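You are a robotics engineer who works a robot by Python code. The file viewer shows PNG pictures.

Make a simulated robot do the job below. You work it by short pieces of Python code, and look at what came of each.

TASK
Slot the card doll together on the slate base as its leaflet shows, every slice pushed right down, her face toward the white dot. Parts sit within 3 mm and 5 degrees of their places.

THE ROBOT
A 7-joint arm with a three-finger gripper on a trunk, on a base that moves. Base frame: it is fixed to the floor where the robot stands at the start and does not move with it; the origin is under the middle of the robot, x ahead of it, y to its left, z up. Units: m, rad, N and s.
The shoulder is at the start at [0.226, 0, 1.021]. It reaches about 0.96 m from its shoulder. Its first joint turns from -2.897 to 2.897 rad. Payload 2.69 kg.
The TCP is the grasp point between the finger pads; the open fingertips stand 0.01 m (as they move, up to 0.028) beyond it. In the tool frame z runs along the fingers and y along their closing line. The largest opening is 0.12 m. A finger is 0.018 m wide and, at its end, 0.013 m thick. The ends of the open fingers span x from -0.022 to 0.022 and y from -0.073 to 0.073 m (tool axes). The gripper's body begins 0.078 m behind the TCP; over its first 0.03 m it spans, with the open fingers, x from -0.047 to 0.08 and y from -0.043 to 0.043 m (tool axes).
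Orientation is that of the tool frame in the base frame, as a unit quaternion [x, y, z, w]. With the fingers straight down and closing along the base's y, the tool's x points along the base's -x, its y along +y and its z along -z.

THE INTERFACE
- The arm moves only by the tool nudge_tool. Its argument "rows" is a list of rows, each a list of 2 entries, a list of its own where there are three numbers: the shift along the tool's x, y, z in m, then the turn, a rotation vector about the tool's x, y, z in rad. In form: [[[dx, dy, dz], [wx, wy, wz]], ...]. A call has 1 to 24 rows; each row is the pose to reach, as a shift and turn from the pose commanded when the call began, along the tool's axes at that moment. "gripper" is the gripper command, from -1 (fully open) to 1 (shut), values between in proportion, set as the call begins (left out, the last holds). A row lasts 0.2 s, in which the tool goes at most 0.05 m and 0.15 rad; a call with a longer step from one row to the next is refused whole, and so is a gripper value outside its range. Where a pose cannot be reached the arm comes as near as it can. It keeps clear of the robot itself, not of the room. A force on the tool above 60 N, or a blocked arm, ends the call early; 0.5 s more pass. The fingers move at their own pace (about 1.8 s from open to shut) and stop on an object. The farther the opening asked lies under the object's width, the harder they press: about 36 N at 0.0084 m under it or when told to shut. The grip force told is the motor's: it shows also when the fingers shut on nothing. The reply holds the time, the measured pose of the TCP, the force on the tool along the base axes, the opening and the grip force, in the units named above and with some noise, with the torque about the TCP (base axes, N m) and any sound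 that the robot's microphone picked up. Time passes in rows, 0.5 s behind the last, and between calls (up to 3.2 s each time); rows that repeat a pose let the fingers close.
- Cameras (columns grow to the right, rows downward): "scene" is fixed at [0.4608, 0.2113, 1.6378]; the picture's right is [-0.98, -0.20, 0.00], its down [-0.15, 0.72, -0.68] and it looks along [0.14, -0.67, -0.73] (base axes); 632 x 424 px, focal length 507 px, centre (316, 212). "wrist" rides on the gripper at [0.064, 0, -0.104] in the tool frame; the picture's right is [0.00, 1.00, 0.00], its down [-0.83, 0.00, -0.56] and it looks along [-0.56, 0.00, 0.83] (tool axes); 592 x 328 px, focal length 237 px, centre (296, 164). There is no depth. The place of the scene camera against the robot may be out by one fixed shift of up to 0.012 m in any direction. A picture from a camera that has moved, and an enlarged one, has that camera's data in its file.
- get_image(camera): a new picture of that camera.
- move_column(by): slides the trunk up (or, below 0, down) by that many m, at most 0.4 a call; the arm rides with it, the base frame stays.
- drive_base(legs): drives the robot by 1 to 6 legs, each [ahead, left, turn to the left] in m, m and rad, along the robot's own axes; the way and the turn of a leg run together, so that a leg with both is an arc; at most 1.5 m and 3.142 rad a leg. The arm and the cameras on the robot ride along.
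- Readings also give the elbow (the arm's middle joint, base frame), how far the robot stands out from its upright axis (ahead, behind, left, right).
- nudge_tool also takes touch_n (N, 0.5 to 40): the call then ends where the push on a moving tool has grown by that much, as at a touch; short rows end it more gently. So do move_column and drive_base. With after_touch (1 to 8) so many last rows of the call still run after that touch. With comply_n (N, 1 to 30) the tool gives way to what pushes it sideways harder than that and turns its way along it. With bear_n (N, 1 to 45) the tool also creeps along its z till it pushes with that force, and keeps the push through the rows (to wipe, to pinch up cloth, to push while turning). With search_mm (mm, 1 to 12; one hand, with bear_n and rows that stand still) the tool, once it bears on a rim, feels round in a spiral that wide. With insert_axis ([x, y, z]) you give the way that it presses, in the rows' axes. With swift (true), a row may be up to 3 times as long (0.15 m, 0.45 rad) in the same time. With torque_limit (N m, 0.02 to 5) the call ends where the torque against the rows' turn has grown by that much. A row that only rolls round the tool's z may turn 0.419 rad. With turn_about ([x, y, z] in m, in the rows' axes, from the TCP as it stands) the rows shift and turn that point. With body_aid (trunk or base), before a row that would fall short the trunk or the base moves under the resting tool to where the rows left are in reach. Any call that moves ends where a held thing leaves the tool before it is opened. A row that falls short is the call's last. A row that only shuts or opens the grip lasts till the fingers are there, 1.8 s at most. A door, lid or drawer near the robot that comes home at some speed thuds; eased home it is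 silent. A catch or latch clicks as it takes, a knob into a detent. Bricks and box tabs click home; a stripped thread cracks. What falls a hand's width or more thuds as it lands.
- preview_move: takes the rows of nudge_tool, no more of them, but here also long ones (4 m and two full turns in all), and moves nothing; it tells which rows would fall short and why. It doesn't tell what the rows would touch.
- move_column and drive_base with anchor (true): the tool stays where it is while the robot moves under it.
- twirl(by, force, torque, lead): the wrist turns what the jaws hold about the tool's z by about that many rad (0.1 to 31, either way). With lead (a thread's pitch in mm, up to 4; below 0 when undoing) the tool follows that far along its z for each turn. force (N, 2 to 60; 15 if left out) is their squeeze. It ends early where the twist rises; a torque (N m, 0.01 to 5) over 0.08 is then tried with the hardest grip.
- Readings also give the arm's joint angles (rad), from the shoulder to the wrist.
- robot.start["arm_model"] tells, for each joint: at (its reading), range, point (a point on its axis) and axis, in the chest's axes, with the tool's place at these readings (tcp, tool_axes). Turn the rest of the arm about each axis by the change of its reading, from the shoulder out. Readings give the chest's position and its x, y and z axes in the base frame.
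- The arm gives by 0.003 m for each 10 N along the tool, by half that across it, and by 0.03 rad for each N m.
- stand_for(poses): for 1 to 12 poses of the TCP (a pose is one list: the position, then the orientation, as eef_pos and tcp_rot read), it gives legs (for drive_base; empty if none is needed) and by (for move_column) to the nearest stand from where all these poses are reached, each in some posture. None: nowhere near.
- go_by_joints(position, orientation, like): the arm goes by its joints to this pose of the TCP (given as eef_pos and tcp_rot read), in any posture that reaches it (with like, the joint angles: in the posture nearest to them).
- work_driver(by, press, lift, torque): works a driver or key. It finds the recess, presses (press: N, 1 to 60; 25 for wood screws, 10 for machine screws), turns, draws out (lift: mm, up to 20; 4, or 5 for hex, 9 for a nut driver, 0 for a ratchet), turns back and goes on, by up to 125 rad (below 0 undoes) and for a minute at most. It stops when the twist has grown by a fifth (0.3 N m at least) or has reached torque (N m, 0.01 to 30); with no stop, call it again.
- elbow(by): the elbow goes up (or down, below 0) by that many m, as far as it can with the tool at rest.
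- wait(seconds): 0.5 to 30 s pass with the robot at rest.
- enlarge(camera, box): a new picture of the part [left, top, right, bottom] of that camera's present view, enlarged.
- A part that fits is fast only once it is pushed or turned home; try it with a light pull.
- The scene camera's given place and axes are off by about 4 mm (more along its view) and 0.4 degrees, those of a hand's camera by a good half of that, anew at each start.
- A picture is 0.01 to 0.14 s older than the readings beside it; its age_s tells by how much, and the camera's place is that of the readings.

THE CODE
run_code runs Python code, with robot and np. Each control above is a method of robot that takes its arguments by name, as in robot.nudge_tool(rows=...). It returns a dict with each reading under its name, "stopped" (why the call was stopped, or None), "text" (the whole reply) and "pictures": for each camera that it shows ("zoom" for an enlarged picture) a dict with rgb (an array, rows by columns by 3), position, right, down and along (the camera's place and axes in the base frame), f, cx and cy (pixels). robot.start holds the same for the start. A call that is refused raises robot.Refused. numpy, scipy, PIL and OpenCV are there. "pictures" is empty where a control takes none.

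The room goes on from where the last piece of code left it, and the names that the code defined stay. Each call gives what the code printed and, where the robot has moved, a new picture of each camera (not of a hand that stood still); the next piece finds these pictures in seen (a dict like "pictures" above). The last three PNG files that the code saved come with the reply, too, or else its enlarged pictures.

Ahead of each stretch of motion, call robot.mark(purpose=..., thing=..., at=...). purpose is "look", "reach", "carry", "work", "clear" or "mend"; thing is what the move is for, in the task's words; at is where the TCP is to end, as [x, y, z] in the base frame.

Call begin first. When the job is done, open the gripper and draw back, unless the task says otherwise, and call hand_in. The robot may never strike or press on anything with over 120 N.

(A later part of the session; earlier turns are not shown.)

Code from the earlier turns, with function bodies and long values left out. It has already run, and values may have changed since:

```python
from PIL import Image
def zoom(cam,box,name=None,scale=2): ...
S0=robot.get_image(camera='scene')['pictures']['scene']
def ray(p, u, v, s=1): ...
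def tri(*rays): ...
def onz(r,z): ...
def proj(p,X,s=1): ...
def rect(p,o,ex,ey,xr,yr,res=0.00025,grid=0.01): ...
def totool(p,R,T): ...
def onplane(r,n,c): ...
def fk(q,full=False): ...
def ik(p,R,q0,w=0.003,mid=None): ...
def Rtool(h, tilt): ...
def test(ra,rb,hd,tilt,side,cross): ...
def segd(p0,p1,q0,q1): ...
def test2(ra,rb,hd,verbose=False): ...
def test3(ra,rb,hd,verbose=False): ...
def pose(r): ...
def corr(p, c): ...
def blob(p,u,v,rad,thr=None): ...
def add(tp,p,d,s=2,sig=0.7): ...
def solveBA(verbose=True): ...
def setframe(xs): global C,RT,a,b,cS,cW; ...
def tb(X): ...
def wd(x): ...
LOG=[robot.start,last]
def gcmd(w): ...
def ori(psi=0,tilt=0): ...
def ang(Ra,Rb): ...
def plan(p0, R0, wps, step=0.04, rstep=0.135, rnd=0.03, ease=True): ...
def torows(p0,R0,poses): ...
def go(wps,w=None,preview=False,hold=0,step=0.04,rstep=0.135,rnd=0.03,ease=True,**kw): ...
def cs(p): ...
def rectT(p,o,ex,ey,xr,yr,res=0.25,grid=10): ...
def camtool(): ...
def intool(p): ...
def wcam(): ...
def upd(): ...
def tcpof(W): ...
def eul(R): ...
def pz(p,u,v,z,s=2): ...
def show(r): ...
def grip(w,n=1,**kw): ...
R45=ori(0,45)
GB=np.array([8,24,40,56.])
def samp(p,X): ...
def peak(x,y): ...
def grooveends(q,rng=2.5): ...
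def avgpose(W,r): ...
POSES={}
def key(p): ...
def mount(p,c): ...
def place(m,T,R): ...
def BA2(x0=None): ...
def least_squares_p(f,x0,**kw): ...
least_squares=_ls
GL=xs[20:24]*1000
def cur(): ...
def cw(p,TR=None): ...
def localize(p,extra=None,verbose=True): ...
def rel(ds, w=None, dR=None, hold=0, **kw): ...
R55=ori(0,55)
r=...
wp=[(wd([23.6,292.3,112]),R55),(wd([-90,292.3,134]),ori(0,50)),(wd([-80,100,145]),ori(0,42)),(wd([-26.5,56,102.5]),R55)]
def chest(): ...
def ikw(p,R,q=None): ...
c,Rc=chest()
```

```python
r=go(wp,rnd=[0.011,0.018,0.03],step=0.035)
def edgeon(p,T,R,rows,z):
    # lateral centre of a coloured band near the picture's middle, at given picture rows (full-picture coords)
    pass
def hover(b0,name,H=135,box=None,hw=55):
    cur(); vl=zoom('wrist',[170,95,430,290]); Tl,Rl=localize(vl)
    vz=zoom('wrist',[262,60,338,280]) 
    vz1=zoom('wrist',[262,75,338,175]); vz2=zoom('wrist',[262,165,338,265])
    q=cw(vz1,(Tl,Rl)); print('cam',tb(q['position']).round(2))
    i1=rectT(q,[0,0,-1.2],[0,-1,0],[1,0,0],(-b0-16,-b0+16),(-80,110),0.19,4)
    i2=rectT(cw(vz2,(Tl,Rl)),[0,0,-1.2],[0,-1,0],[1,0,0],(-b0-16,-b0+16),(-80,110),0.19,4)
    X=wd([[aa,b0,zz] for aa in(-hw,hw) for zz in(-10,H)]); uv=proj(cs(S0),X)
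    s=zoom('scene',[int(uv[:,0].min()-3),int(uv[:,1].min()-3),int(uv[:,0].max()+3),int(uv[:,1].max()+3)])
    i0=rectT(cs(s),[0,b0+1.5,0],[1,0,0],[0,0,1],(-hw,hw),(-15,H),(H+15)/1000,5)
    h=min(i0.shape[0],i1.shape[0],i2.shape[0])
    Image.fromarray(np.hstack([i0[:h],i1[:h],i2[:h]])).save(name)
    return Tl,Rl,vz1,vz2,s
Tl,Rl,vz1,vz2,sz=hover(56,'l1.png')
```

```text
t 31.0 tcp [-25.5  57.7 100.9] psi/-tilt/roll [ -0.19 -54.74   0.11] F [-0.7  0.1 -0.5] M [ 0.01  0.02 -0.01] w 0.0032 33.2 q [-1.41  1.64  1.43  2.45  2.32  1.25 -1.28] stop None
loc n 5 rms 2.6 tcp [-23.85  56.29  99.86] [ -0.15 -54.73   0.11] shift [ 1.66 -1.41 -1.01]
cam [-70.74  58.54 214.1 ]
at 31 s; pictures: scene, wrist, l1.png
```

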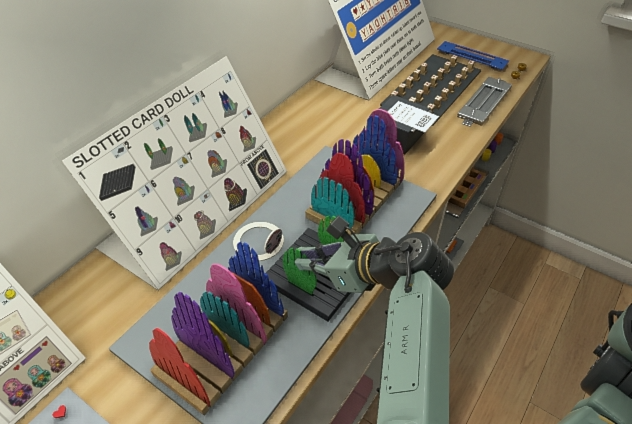

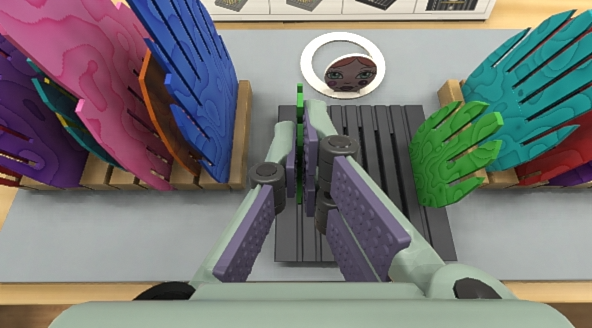

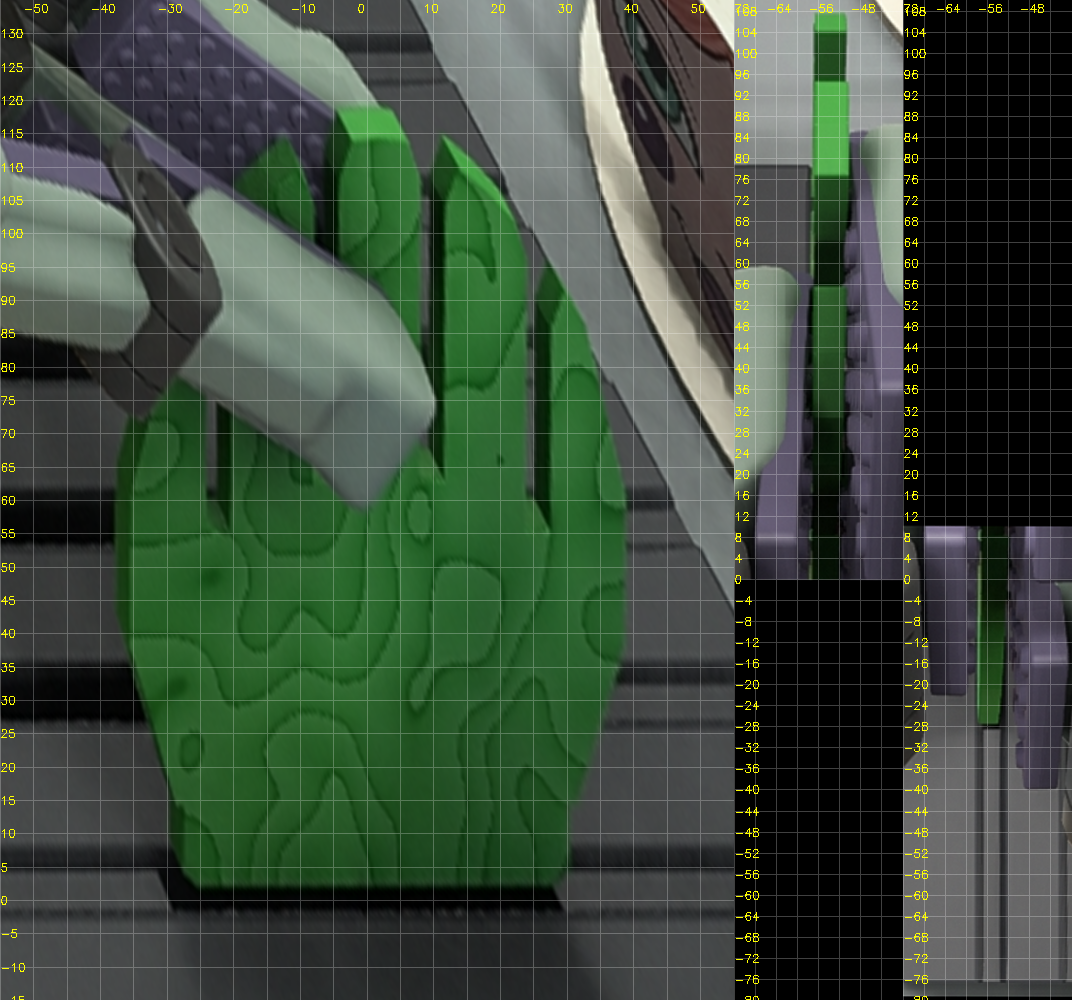

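```python
vl=zoom('wrist',[260,95,460,270])
q=cw(vl); e=grooveends(q,3.5)
for k,v in e.items(): print(k,round(v[0]-k[2]*GL[k[0]],2),round(v[1]-k[1]*GB[k[0]],2),round(v[2],1),round(v[3],1))
Image.fromarray(rectT(q,[0,0,-1.2],[0,-1,0],[1,0,0],(-84,84),(-84,84),0.17,8)).save('l1.png')
```

```text
(0, 1, 1) -1.02 0.8 90.8 88.4
(0, -1, 1) -1.08 0.88 89.0 81.3
(1, -1, 1) -1.0 0.97 73.2 73.3
(2, -1, 1) -1.11 1.06 61.9 69.5
at 31 s; pictures: l1.png
```

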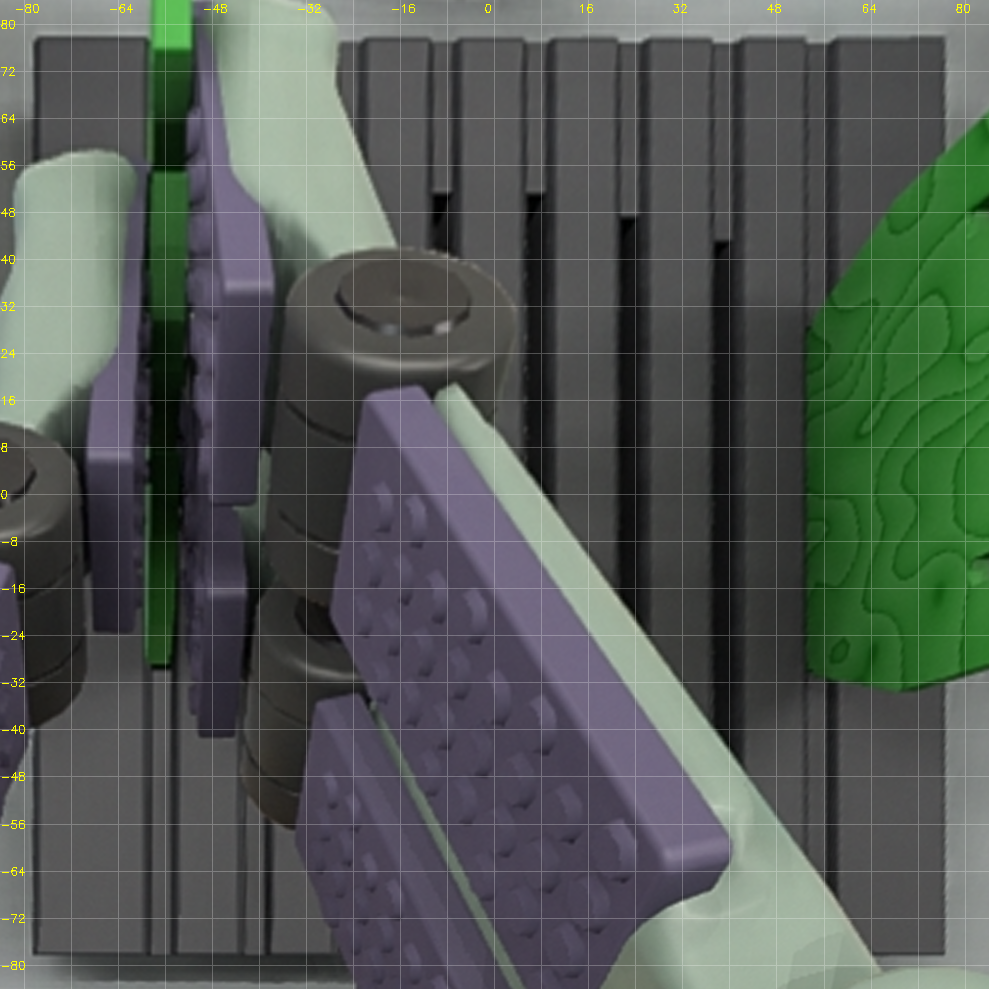

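```python
_ge=grooveends
def grooveends(q,rng=3.0):
    e=_ge(q,rng); e={k:v for k,v in e.items() if v[2]>25 and v[3]>25}
    if len(e)<2: return e
    d={k:np.array([v[0]-k[2]*GL[k[0]],v[1]-k[1]*GB[k[0]]]) for k,v in e.items()}; m=np.median(list(d.values()),0)
    return {k:v for k,v in e.items() if np.abs(d[k]-m).max()<0.6}
robot.mark(purpose='work',thing='second green slice',at=[float(x) for x in wd([-26.2,56,84.5])])
r=rel([[-1.6,-0.8,-0.5]]+[[-1.6,-0.8,-z] for z in (2,4.5,7,10,13,15.5,17.5,19,20)],touch_n=7)
cur(); vl=zoom('wrist',[260,80,460,270]); Tl,Rl=localize(vl)
s=zoom('scene',[270,225,345,305])
Image.fromarray(rectT(cs(s),[0,57.5,0],[1,0,0],[0,0,1],(-50,50),(-15,115),0.15,5)).save('l1.png')
```

```text
t 33.2 tcp [-27.1  56.4  85. ] psi/-tilt/roll [ -0.12 -54.96   0.13] F [0.8 0.1 4.1] M [-0.01 -0.08 -0.01] w 0.0032 32.3 q [-1.41  1.61  1.48  2.46  2.38  1.25 -1.29] stop None
loc n 4 rms 0.77 tcp [-26.09  55.88  85.79] [ -0.1  -54.99   0.11] shift [ 0.97 -0.51  0.82]
at 33 s; pictures: scene, wrist, l1.png
```

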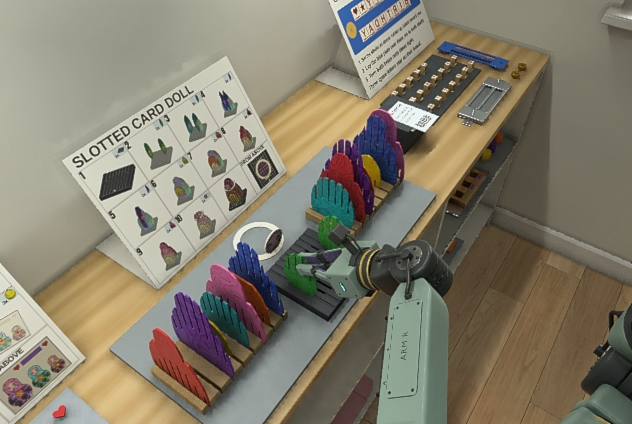

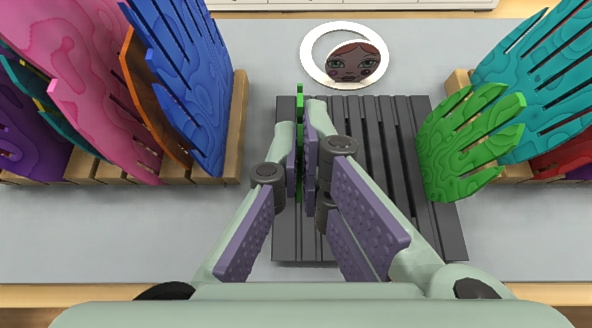

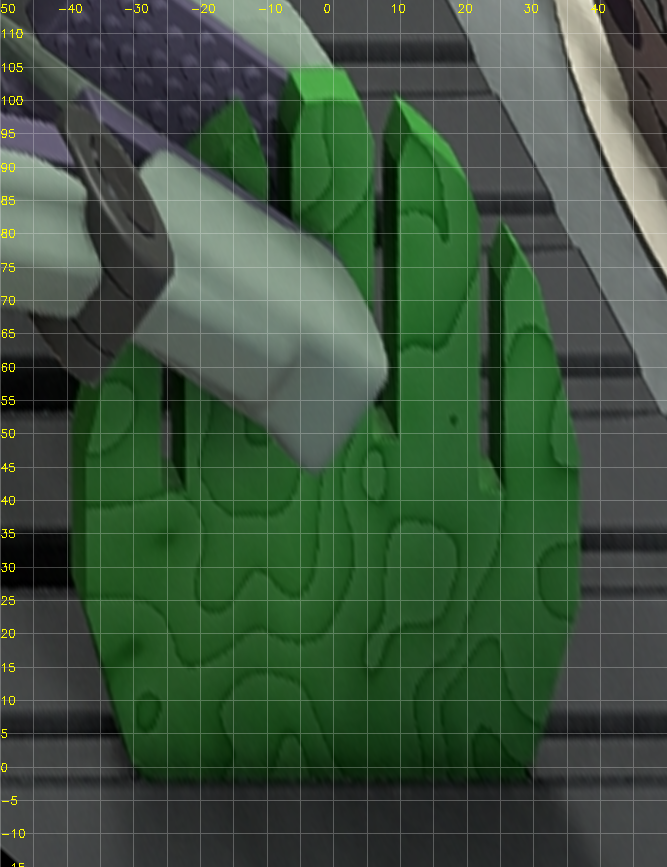

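```python
def W_(x): return [float(v) for v in wd(x)]
def release(thing,at,w=10,up=3):
    robot.mark(purpose='clear',thing=thing,at=W_(at))
    return rel([[0,0,up]],w=w)
def pregrasp_pic(name='l1.png'):
    cur(); v=zoom('wrist',[250,40,350,230],name,2); return v
release('second green slice',[-52,56,130])
robot.mark(purpose='reach',thing='teal slice',at=W_([17.8,209,107.2]))
wp=[(wd([-50,56,135]),R45),(wd([-52,209,160]),R45),(wd([-7.2,209,132.2]),R45)]
go(wp,preview=True,rnd=[0.015,0.025])
r=go(wp,rnd=[0.015,0.025])
vp=pregrasp_pic()
```

```text
t 33.9 tcp [-27.2  55.9  87.7] psi/-tilt/roll [ -0.25 -54.93   0.24] F [-0.3 -0.5 -0.2] M [-0.02  0.02  0.05] w 0.01 0.1 q [-1.41  1.61  1.47  2.47  2.38  1.25 -1.29] stop None
8 every row is in reach
t 36.5 tcp [ -5.  208.8 131. ] psi/-tilt/roll [  0.34 -44.92  -0.25] F [-0.3 -0.   0.6] M [-0.01 -0.    0.  ] w 0.01 0.1 q [-1.62  1.61  1.29  2.14  1.86  1.15 -0.69] stop None
at 36 s; pictures: scene, wrist, l1.png
```

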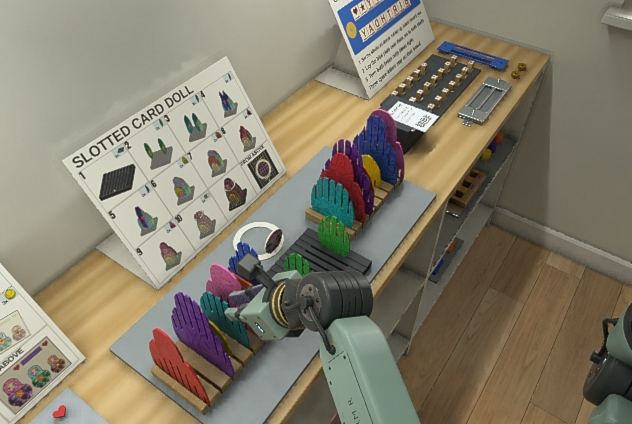

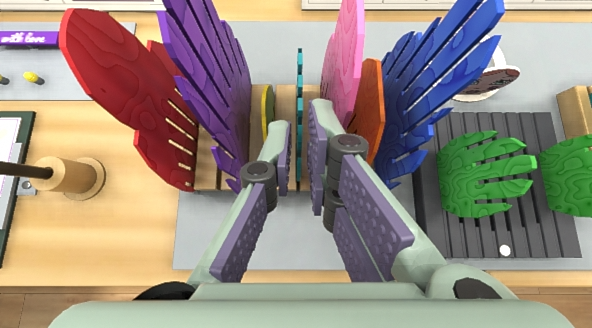

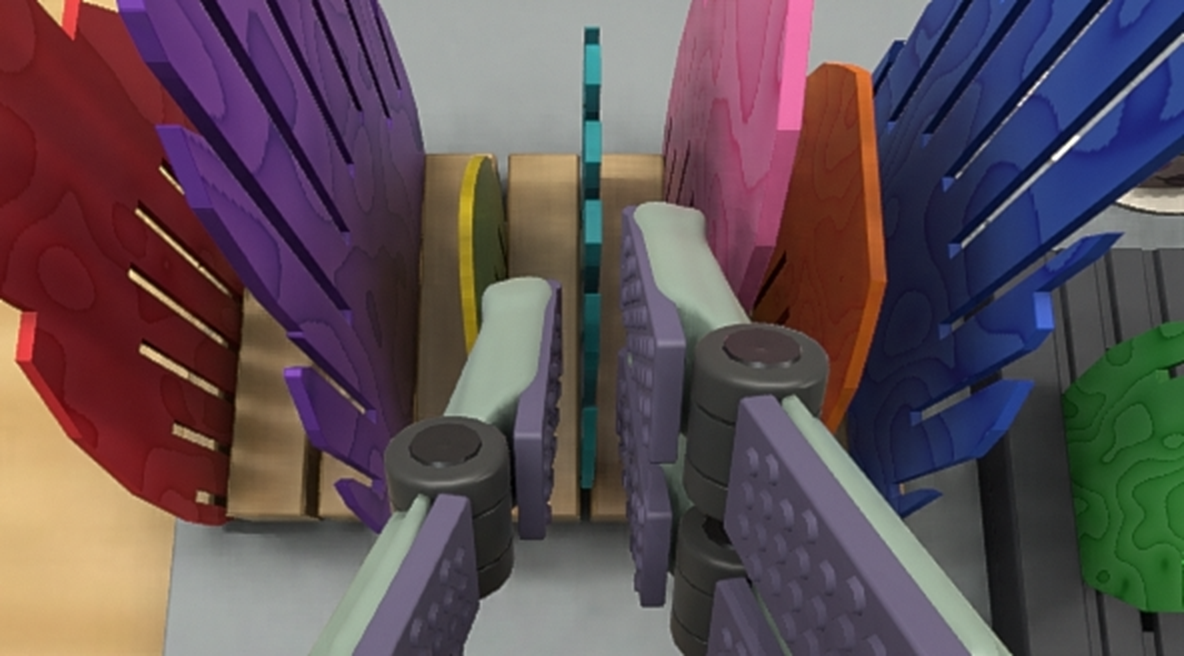

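```python
def meas(v,pts):
    q=cw(v)
    for u_,v_,z in pts: print((u_,v_),pz(q,u_,v_,z).round(2))
meas(vp,[(592,121,112.5),(592,200,112.5),(592,232,112.5),(586,515,1.2),(540,155,1.2)])
T,R=cur(); print(tb(T))
r=rel([[22.8*s,-0.1*s,-23.8*s] for s in (0.25,0.6,0.88,1.0)],dR=[[0.25*s,0,-0.3*s] for s in (0.25,0.6,0.88,1.0)])
vq=pregrasp_pic()
if abs(np.array(r['force'])).max()<2.5:
    r=grip(0)
    vg=pregrasp_pic('l2.png')
```

```text
(592, 121) [ 53.89 208.37 112.5 ]
(592, 200) [ 37.98 208.41 112.5 ]
(592, 232) [ 31.71 208.42 112.5 ]
(586, 515) [ -9.98 208.06   1.2 ]
(540, 155) [109.87 223.3    1.2 ]
[ -4.9566 208.8053 130.9902]
t 37.8 tcp [ 16.8 208.7 105. ] psi/-tilt/roll [ -0.22 -44.91  -0.06] F [-0.2  0.  -0.2] M [-0.01 -0.    0.02] w 0.01 0.1 q [-1.58  1.58  1.35  2.09  1.92  1.12 -0.68] stop None
t 39.3 tcp [ 14.8 207.7 106.1] psi/-tilt/roll [ -0.14 -45.15  -0.03] F [0.  0.2 4.5] M [-0.02 -0.05 -0.01] w 0.0032 33.6 q [-1.58  1.58  1.35  2.1   1.92  1.12 -0.68] stop None
    ['mean force: [0.27, -0.16, 0.93]']
at 39 s; pictures: scene, wrist, l1.png, l2.png
```

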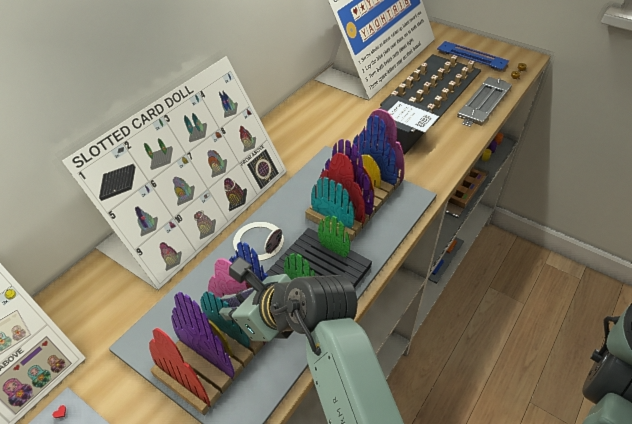

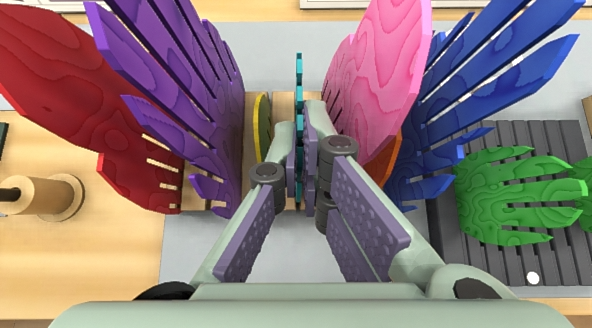

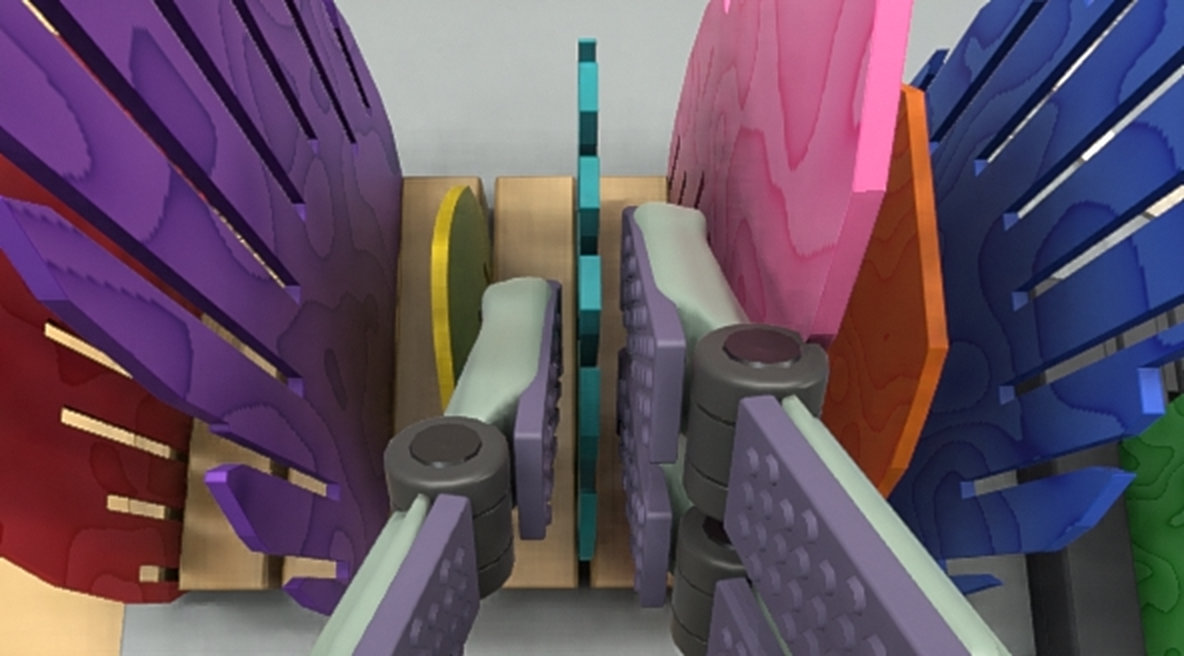

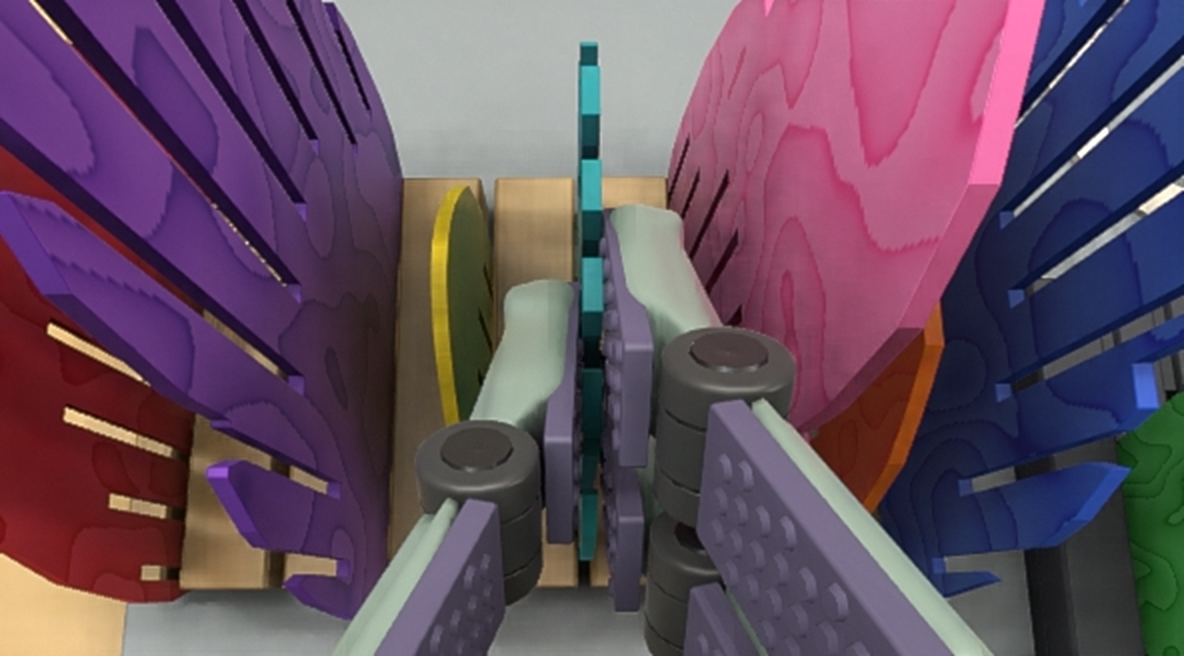

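```python
def rackfix(v,front,back,groove,b0):
    T,R=POSES[key(v)]
    def f(x):
        q=cw(v,(T+RT@x[:3]/1000,R))
        return np.r_[(pz(q,*front,1.0)[0]+9.9)/0.3,(pz(q,*back,1.0)[0]-109.9)/0.3,(pz(q,*groove,1.0)[1]-b0)/0.3,x/0.8]
    s=least_squares(f,np.zeros(3)); Tn=T+RT@s.x/1000
    print('rackfix',s.x.round(2),tb(Tn).round(2)); return Tn,R
Tg,Rg=rackfix(vg,(560,586),(540,178.5),(584.5,580),208.7)
g=tb(Tg); off=g-[50,g[1],-19]; print(off)
robot.mark(purpose='carry',thing='teal slice',at=W_([off[0],40,off[2]-12]))
wp=[(wd(g+[0,0,36]),Rg),(wd([-108,g[1],165]),ori(0,42)),(wd([-100,85,178]),ori(0,33)),(wd([off[0],40,off[2]+7]),R45)]
go(wp+[(wd([off[0],40,off[2]-14]),R45)],preview=True,rnd=[0.012,0.018,0.03,0.001],step=0.035)
```

```text
rackfix [1.05 0.46 0.1 ] [ 15.88 208.2  106.2 ]
[-34.1189   0.     125.1997]
13 every row is in reach
at 39 s; pictures: scene, wrist
```

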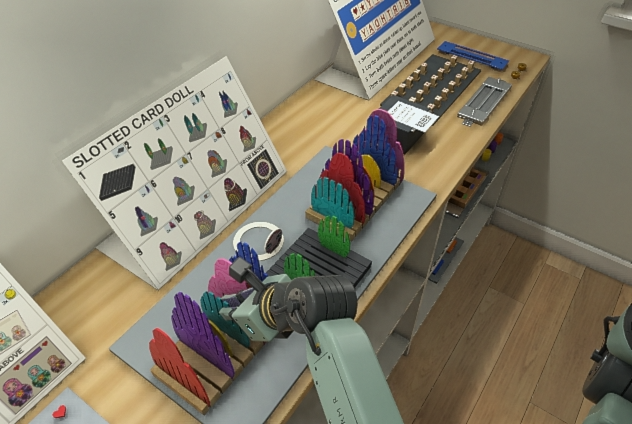

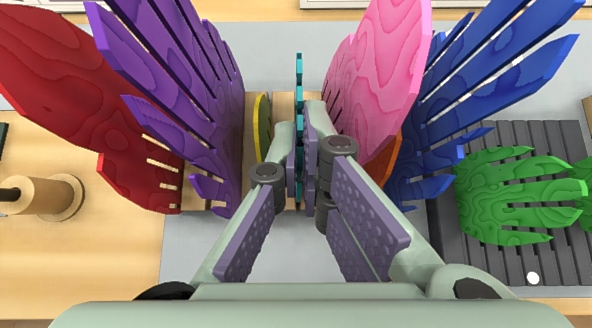

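```python
OUT={'green':[(28.7,-12),(28.7,0),(29.7,0),(37.5,24),(37.5,47),(31,71),(25.5,79),(18,90),(10,96.5),(4,99.5)],
'teal':[(43.7,-12),(44,0),(48,2),(53,25),(53,45),(50,67),(44,87),(37,99),(28,114),(22,119.5)],
'blue':[(47.7,-12),(48,0),(58,2),(62,25),(62,50),(59,68),(54,88),(44,107),(36,119.5),(30,119.5),(29,137),(23,153),(12,168),(4,171)],
'purple':[(51.7,-12),(52,0),(63,2),(67,25),(67,52),(60,81),(54,97),(44,115),(38,119.5),(37,140),(28,163),(20,173),(6,181)]}
for c_,l_ in (('yellow','green'),('orange','teal'),('red','blue'),('pink','purple')): OUT[c_]=[(OUT[l_][2][0],0)]+OUT[l_][3:]
def poly(c):
    h=np.array(OUT[c],float); return np.r_[h,(h*[-1,1])[::-1]]
LOWER=('green','teal','blue','purple')
ST={}
for i,c_ in enumerate(['teal','red','purple','orange','green','yellow','blue','pink']): ST[c_+'1']=(c_,np.array([50,-125-28*i,-7 if c_ in LOWER else -19.]),0)
for i,c_ in enumerate(['blue','orange','pink','teal','yellow','purple','green','red']): ST[c_+'2']=(c_,np.array([50,125+28*i,-7 if c_ in LOWER else -19.]),0)
ST['green1']=('green',np.array([0,-56.,0]),0); ST['green2']=('green',np.array([0,56.,0]),0)
def d2poly(P,pl):
    A=pl;B=np.roll(pl,-1,0); d=B-A; L=(d*d).sum(1)+1e-9
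    t=np.clip(((P[:,None]-A)*d).sum(2)/L,0,1); ds=np.linalg.norm(P[:,None]-(A+t[...,None]*d),axis=2).min(1)
    c=((A[:,1]>P[:,None,1])!=(B[:,1]>P[:,None,1]))&(P[:,None,0]<d[:,0]*(P[:,None,1]-A[:,1])/(d[:,1]+1e-12)+A[:,0])
    return np.where(c.sum(1)%2==1,-ds,ds)
def boxpts(x0,x1,y0,y1,z0,z1,st=3):
    g=np.stack(np.meshgrid(*[np.linspace(l,h,max(2,int(np.ceil((h-l)/st))+1)) for l,h in((x0,x1),(y0,y1),(z0,z1))],indexing='ij'),-1).reshape(-1,3)
    m=(np.isclose(g,[x0,y0,z0])|np.isclose(g,[x1,y1,z1])).any(1); return g[m]
def handpts(w):
    P=[]; tip=23.5+(w-3)*0.13
    for xc,s in((0,-1),(13,1),(-13,1)):
        for z in np.arange(tip,-80,-3.0):
            d=tip-z
            if d<=41: yi,yo=w/2,w/2+13.3+max(0,d-20)*0.33
            elif d<=57: yi,yo=w/2+2,w/2+20.5
            else: f=(d-57)/45; yi,yo=(w/2+5)*(1-f)+20*f,(w/2+20.5)*(1-f)+38*f
            for x in np.linspace(-9,9,5):
                for y in np.linspace(yi,yo,6): P.append((xc+x,s*y,z))
    return np.r_[np.array(P),boxpts(-47,47,-43,43,-150,-78,6),boxpts(50,82,-18,18,-135,-92,6)]
def slicepts(c):
    pl=poly(c); P=[]
    for A,B in zip(pl,np.roll(pl,-1,0)):
        n=max(1,int(np.linalg.norm(B-A)/3)); P+=[A+(B-A)*k/n for k in range(n)]
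    P=np.array(P); return np.c_[P[:,0],0*P[:,0],P[:,1]]
def dist_static(X,skip=()):
    out={}
    for n,(c,o,cr) in ST.items():
        if n in skip: continue
        Y=X-o; u,v=(Y[:,1],Y[:,0]) if cr else (Y[:,0],Y[:,1])
        m=(np.abs(v)<30)&(np.abs(u)<100)&(Y[:,2]<215)
        if not m.any(): continue
        d2=d2poly(np.c_[u[m],Y[m,2]],poly(c)); dn=np.abs(v[m])-1.5
        out[n]=float(np.where((d2<0)&(dn<0),np.maximum(d2,dn),np.hypot(np.maximum(d2,0),np.maximum(dn,0))).min())
    return out
HELD=None  # (name, points in tool frame mm)
def hold(name,Tg,Rg):
    global HELD
    c,o,cr=ST.pop(name); Rt=RT.T@Rg; X=slicepts(c)+o
    P=(X-tb(Tg))@Rt; P[:,1]=0; HELD=(name,P,c)
def check(wps,w,rnd=0.03,lim=12,start=None,skip=(),**kw):
    p0,R0=start or cur(); poses=plan(p0,R0,wps,0.006,0.025,rnd,False); H=handpts(w); res={}
    for i,(p,R) in enumerate(poses):
        Rt=RT.T@R; t=tb(p)
        for nm,P in (('hand',H),)+((('held',HELD[1]),) if HELD else ()):
            for k,d in dist_static(P@Rt.T+t,skip).items():
                if d<res.get((nm,k),(lim,))[0]: res[(nm,k)]=(round(d,1),t.round(0).tolist())
    for k,v in res.items(): print('  near',k,v)
hold('teal2',Tg,Rg)
wp=[(wd([g[0]-6,g[1],312]),R45),(wd([off[0],40,312]),R45),(wd([off[0],40,off[2]+7]),R45)]
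check(wp+[(wd([off[0],40,off[2]-12]),R45)],3,rnd=[0.03,0.06,0.001])
go(wp,preview=True,rnd=[0.03,0.06])
```

```text
near ('hand', 'pink2') (4.2, [15.0, 208.0, 112.0])
  near ('hand', 'green2') (4.3, [-34.0, 40.0, 113.0])
15 every row is in reach
at 39 s; pictures: scene, wrist
```

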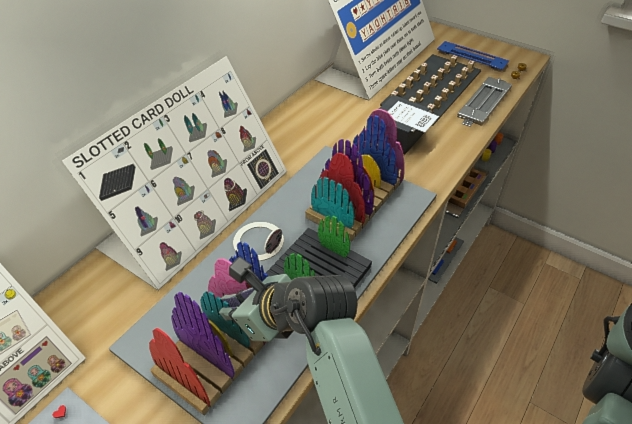

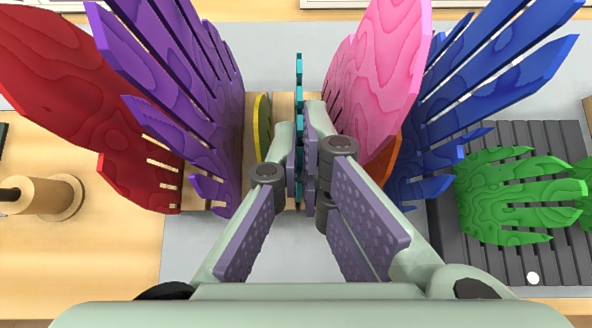

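```python
r=go(wp,rnd=[0.03,0.06])
def hover(b0,name='l1.png',H=150,hw=65,box=None):
    cur(); vl=zoom('wrist',box or ([250,75,460,270] if b0>0 else [150,75,360,270])); Tl,Rl=localize(vl)
    Rt=RT.T@Rl; P=HELD[1]@Rt.T+tb(Tl); bot=P[P[:,2]<P[:,2].min()+1.5]
    print('bottom edge ends',bot[bot[:,0].argmin()].round(2),bot[bot[:,0].argmax()].round(2),'mid a',((P[:,0].min()+P[:,0].max())/2).round(2))
    vz1=zoom('wrist',[262,45,338,160]); vz2=zoom('wrist',[262,150,338,265])
    q=cw(vz1,(Tl,Rl)); print('cam',tb(q['position']).round(2))
    i1=rectT(q,[0,0,-1.2],[0,-1,0],[1,0,0],(-b0-20,-b0+20),(-85,125),0.21,0)
    i2=rectT(cw(vz2,(Tl,Rl)),[0,0,-1.2],[0,-1,0],[1,0,0],(-b0-20,-b0+20),(-85,125),0.21,0)
    i1=np.where((i2.sum(2)>0)[...,None],i2,i1)
    i3=rectT(cw(vz2,(Tl,Rl)),[0,0,-1.2],[0,-1,0],[1,0,0],(-b0-10,-b0+10),(-85,-35),0.05,2)
    X=wd([[aa,b0,zz] for aa in(-hw,hw) for zz in(-10,H)]); uv=proj(cs(S0),X)
    s=zoom('scene',[int(uv[:,0].min()-3),int(uv[:,1].min()-3),int(uv[:,0].max()+3),int(uv[:,1].max()+3)])
    i0=rectT(cs(s),[0,b0+1.5,0],[1,0,0],[0,0,1],(-hw,hw),(-15,H),(H+15)/1000,5)
    h=min(i0.shape[0],i1.shape[0],i3.shape[0])
    Image.fromarray(np.hstack([i0[:h],i1[:h],i3[:h]])).save(name)
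    return Tl,Rl
Tl,Rl=hover(40)
```

```text
t 43.4 tcp [-32.7  39.3 132.7] psi/-tilt/roll [  0.35 -44.76  -0.17] F [ 0.1  0.1 -0.3] M [-0.02  0.02 -0.01] w 0.0032 33.2 q [-1.33  1.74  1.28  2.35  1.97  1.34 -1.21] stop None
loc n 3 rms 0.32 tcp [-32.47  39.21 132.88] [  0.35 -44.77  -0.17] shift [ 0.27 -0.1   0.18]
bottom edge ends [-42.9   38.91   7.75] [44.5  39.26  7.16] mid a 1.12
cam [-58.9   41.69 253.5 ]
at 43 s; pictures: scene, wrist, l1.png
```

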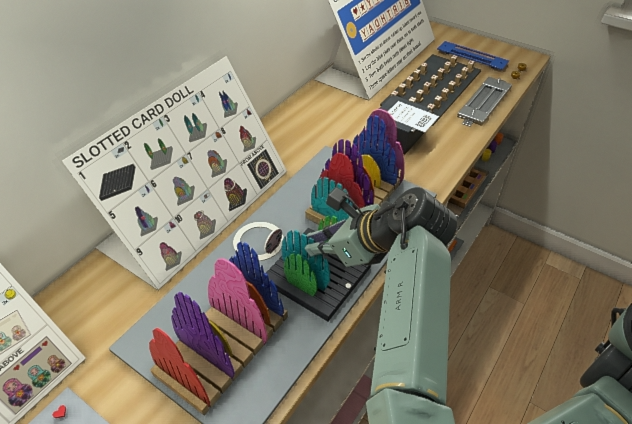

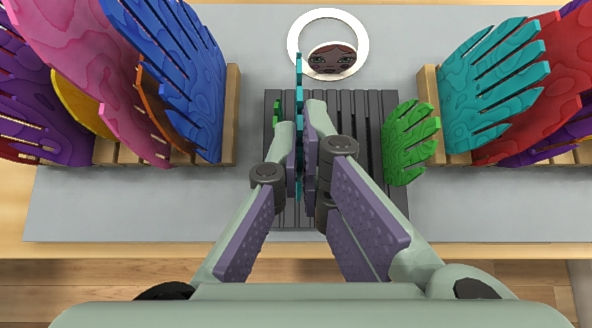

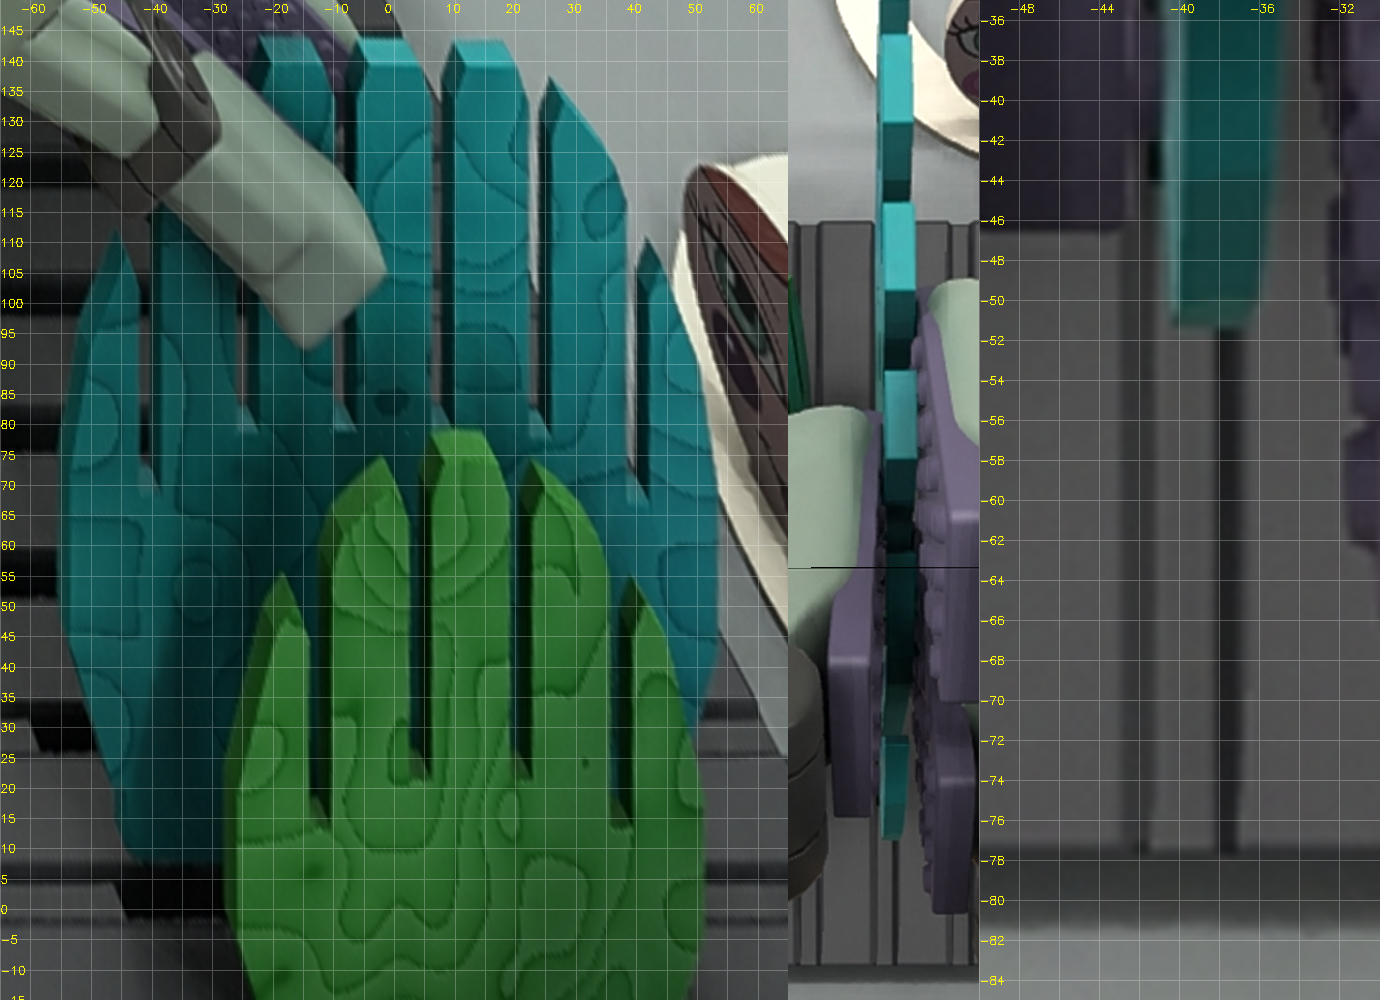

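```python
def seat(name,b0,da,db,h,over=3.5,dR=None,touch=7):
    robot.mark(purpose='work',thing=name,at=W_(tb(cur()[0])+[da,db,-h-12]))
    zs=list(np.linspace(0,max(h-1,0.5),3)[1:])+list(np.arange(h+1.5,h+12+over-1.0,2.4))+[h+12+over]
    return rel([[da,db,-z] for z in zs],dR=None if dR is None else [dR]*len(zs),touch_n=touch)
def sideview(b0,name='l1.png',H=150,hw=65):
    X=wd([[aa,b0,zz] for aa in(-hw,hw) for zz in(-10,H)]); uv=proj(cs(S0),X)
    s=zoom('scene',[int(uv[:,0].min()-3),int(uv[:,1].min()-3),int(uv[:,0].max()+3),int(uv[:,1].max()+3)])
    Image.fromarray(rectT(cs(s),[0,b0+1.5,0],[1,0,0],[0,0,1],(-hw,hw),(-15,H),(H+15)/800,10)).save(name)
r=seat('teal slice',40,-1.2,0.85,7.4,dR=[0,0,-0.2])
sideview(40,H=135)
```

```text
t 44.9 tcp [-34.5  40.8 126.3] psi/-tilt/roll [  0.41 -44.83  -0.25] F [ 0.4 -0.7  0. ] M [ 0.   -0.05 -0.01] w 0.0032 32.9 q [-1.34  1.73  1.3   2.36  1.99  1.34 -1.22] stop stopped in row 5: the force on the tool changed by as much as was asked; the commanded pose now lies on the row's line, as far along as the tool got
    ["stopped in row 5: the force on the tool changed by as much as was asked; the commanded pose now lies on the row's line, as far along as the tool got"]
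at 45 s; pictures: scene, wrist, l1.png
```

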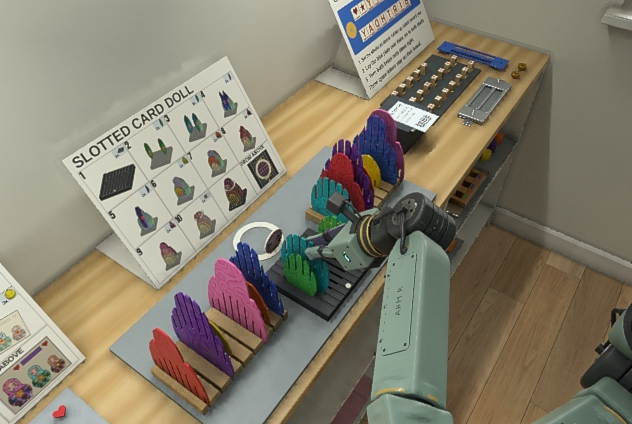

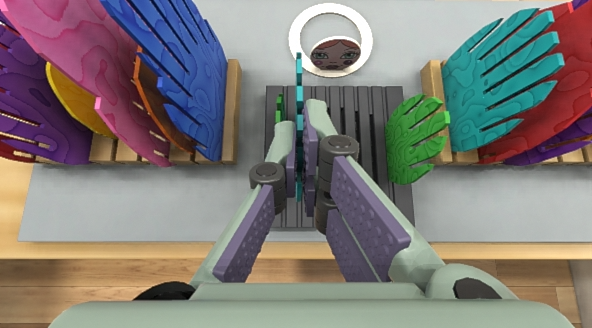

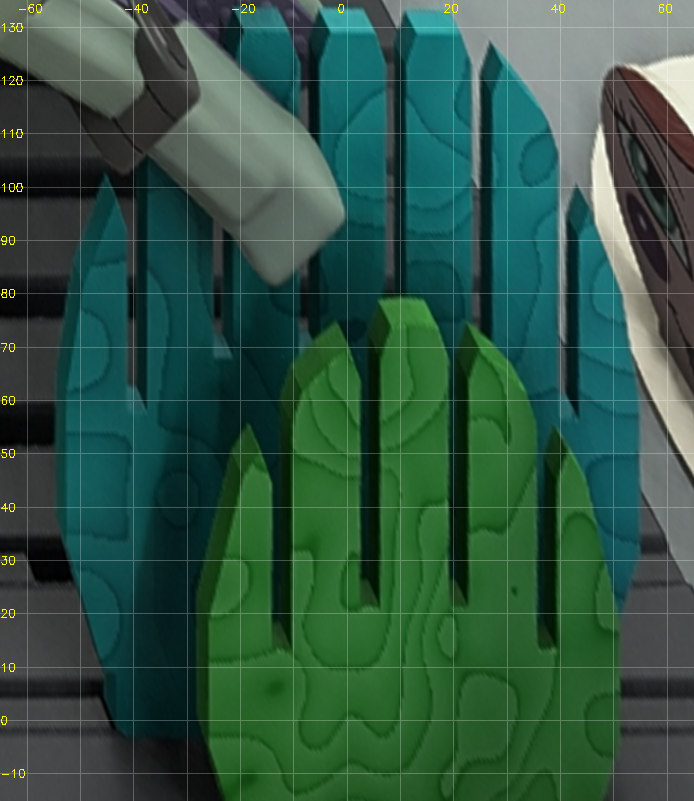

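```python
Tl,Rl=hover(40)
print(LOG[-1]['text'])
```

```text
loc n 3 rms 0.75 tcp [-33.72  41.72 126.34] [  0.4  -44.85  -0.21] shift [0.74 0.87 0.02]
bottom edge ends [-43.97  41.34   1.19] [43.42 41.72  0.72] mid a -0.02
cam [-60.31  44.24 246.92]
time_s: 44.9
eef_pos: [0.5753, -0.3256, 0.958]
tcp_rot: [0.907, -0.181, 0.374, 0.076]
force: [0.1, -0.8, 0.0]
torque: [-0.02, -0.05, -0.01]
gripper_width: 0.0032
grip_force: 32.9
joint angles: [-1.339, 1.728, 1.295, 2.363, 1.988, 1.337, -1.215]
elbow: [0.3812, 0.0971, 1.0845]
joints allow a turn about the tool's z of: [1.571, -2.269]
trunk travel left (down, up): [-0.598, 0.015]
robot x, y, heading: [-0.0783, -0.0381, -0.492]
stands out: [0.746, 0.306, 0.404, 0.306]
chest position: [0.0335, -0.099, 1.0208]
chest axes: [[0.8818, -0.4716, 0.0001], [0.4716, 0.8818, 0.0], [-0.0001, 0.0001, 1.0]]
stopped in row 5: the force on the tool changed by as much as was asked; the commanded pose now lies on the row's line, as far along as the tool got
at 45 s; pictures: l1.png
```

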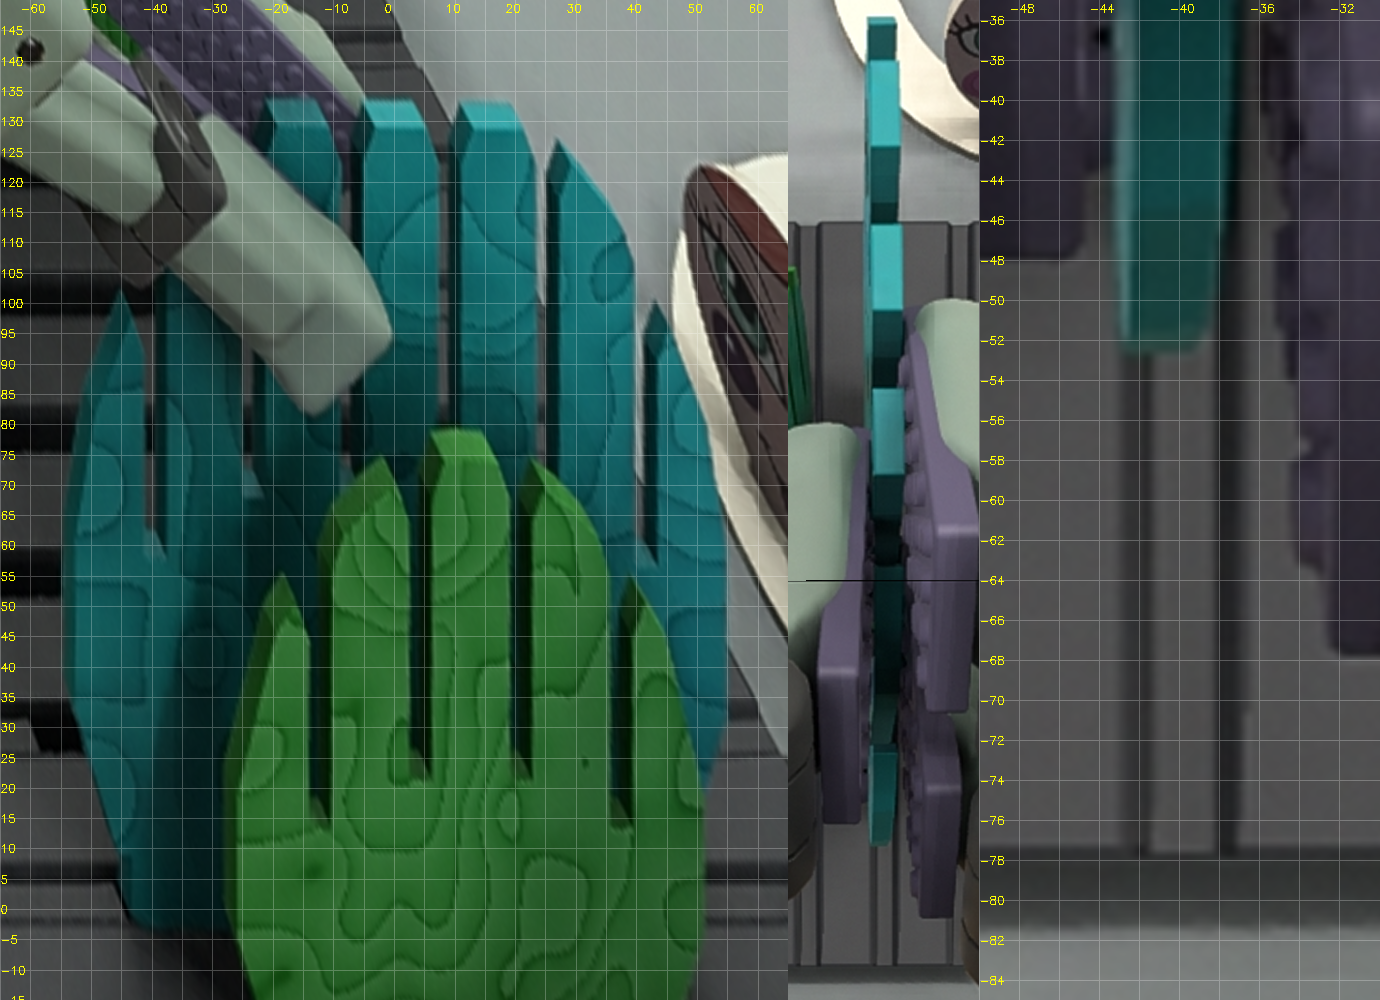

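```python
robot.mark(purpose='mend',thing='teal slice',at=W_([-33.7,40,126.5]))
r=rel([[0,-1.5,0.3]],dR=[[0,0,-0.25]])
Tl,Rl=hover(40)
```

```text
t 46.1 tcp [-35.3  40.4 125.5] psi/-tilt/roll [ -0.31 -45.06   0.07] F [1.5 0.4 1.2] M [ 0.01 -0.09  0.  ] w 0.0032 33.0 q [-1.34  1.73  1.3   2.37  1.99  1.33 -1.21] stop None
loc n 3 rms 1.04 tcp [-33.84  40.38 126.18] [ -0.29 -45.1    0.05] shift [1.5  0.01 0.72]
bottom edge ends [-43.54  40.5    0.99] [43.85 40.12  0.91] mid a 0.2
cam [-60.93  42.75 246.66]
at 46 s; pictures: scene, wrist, l1.png
```

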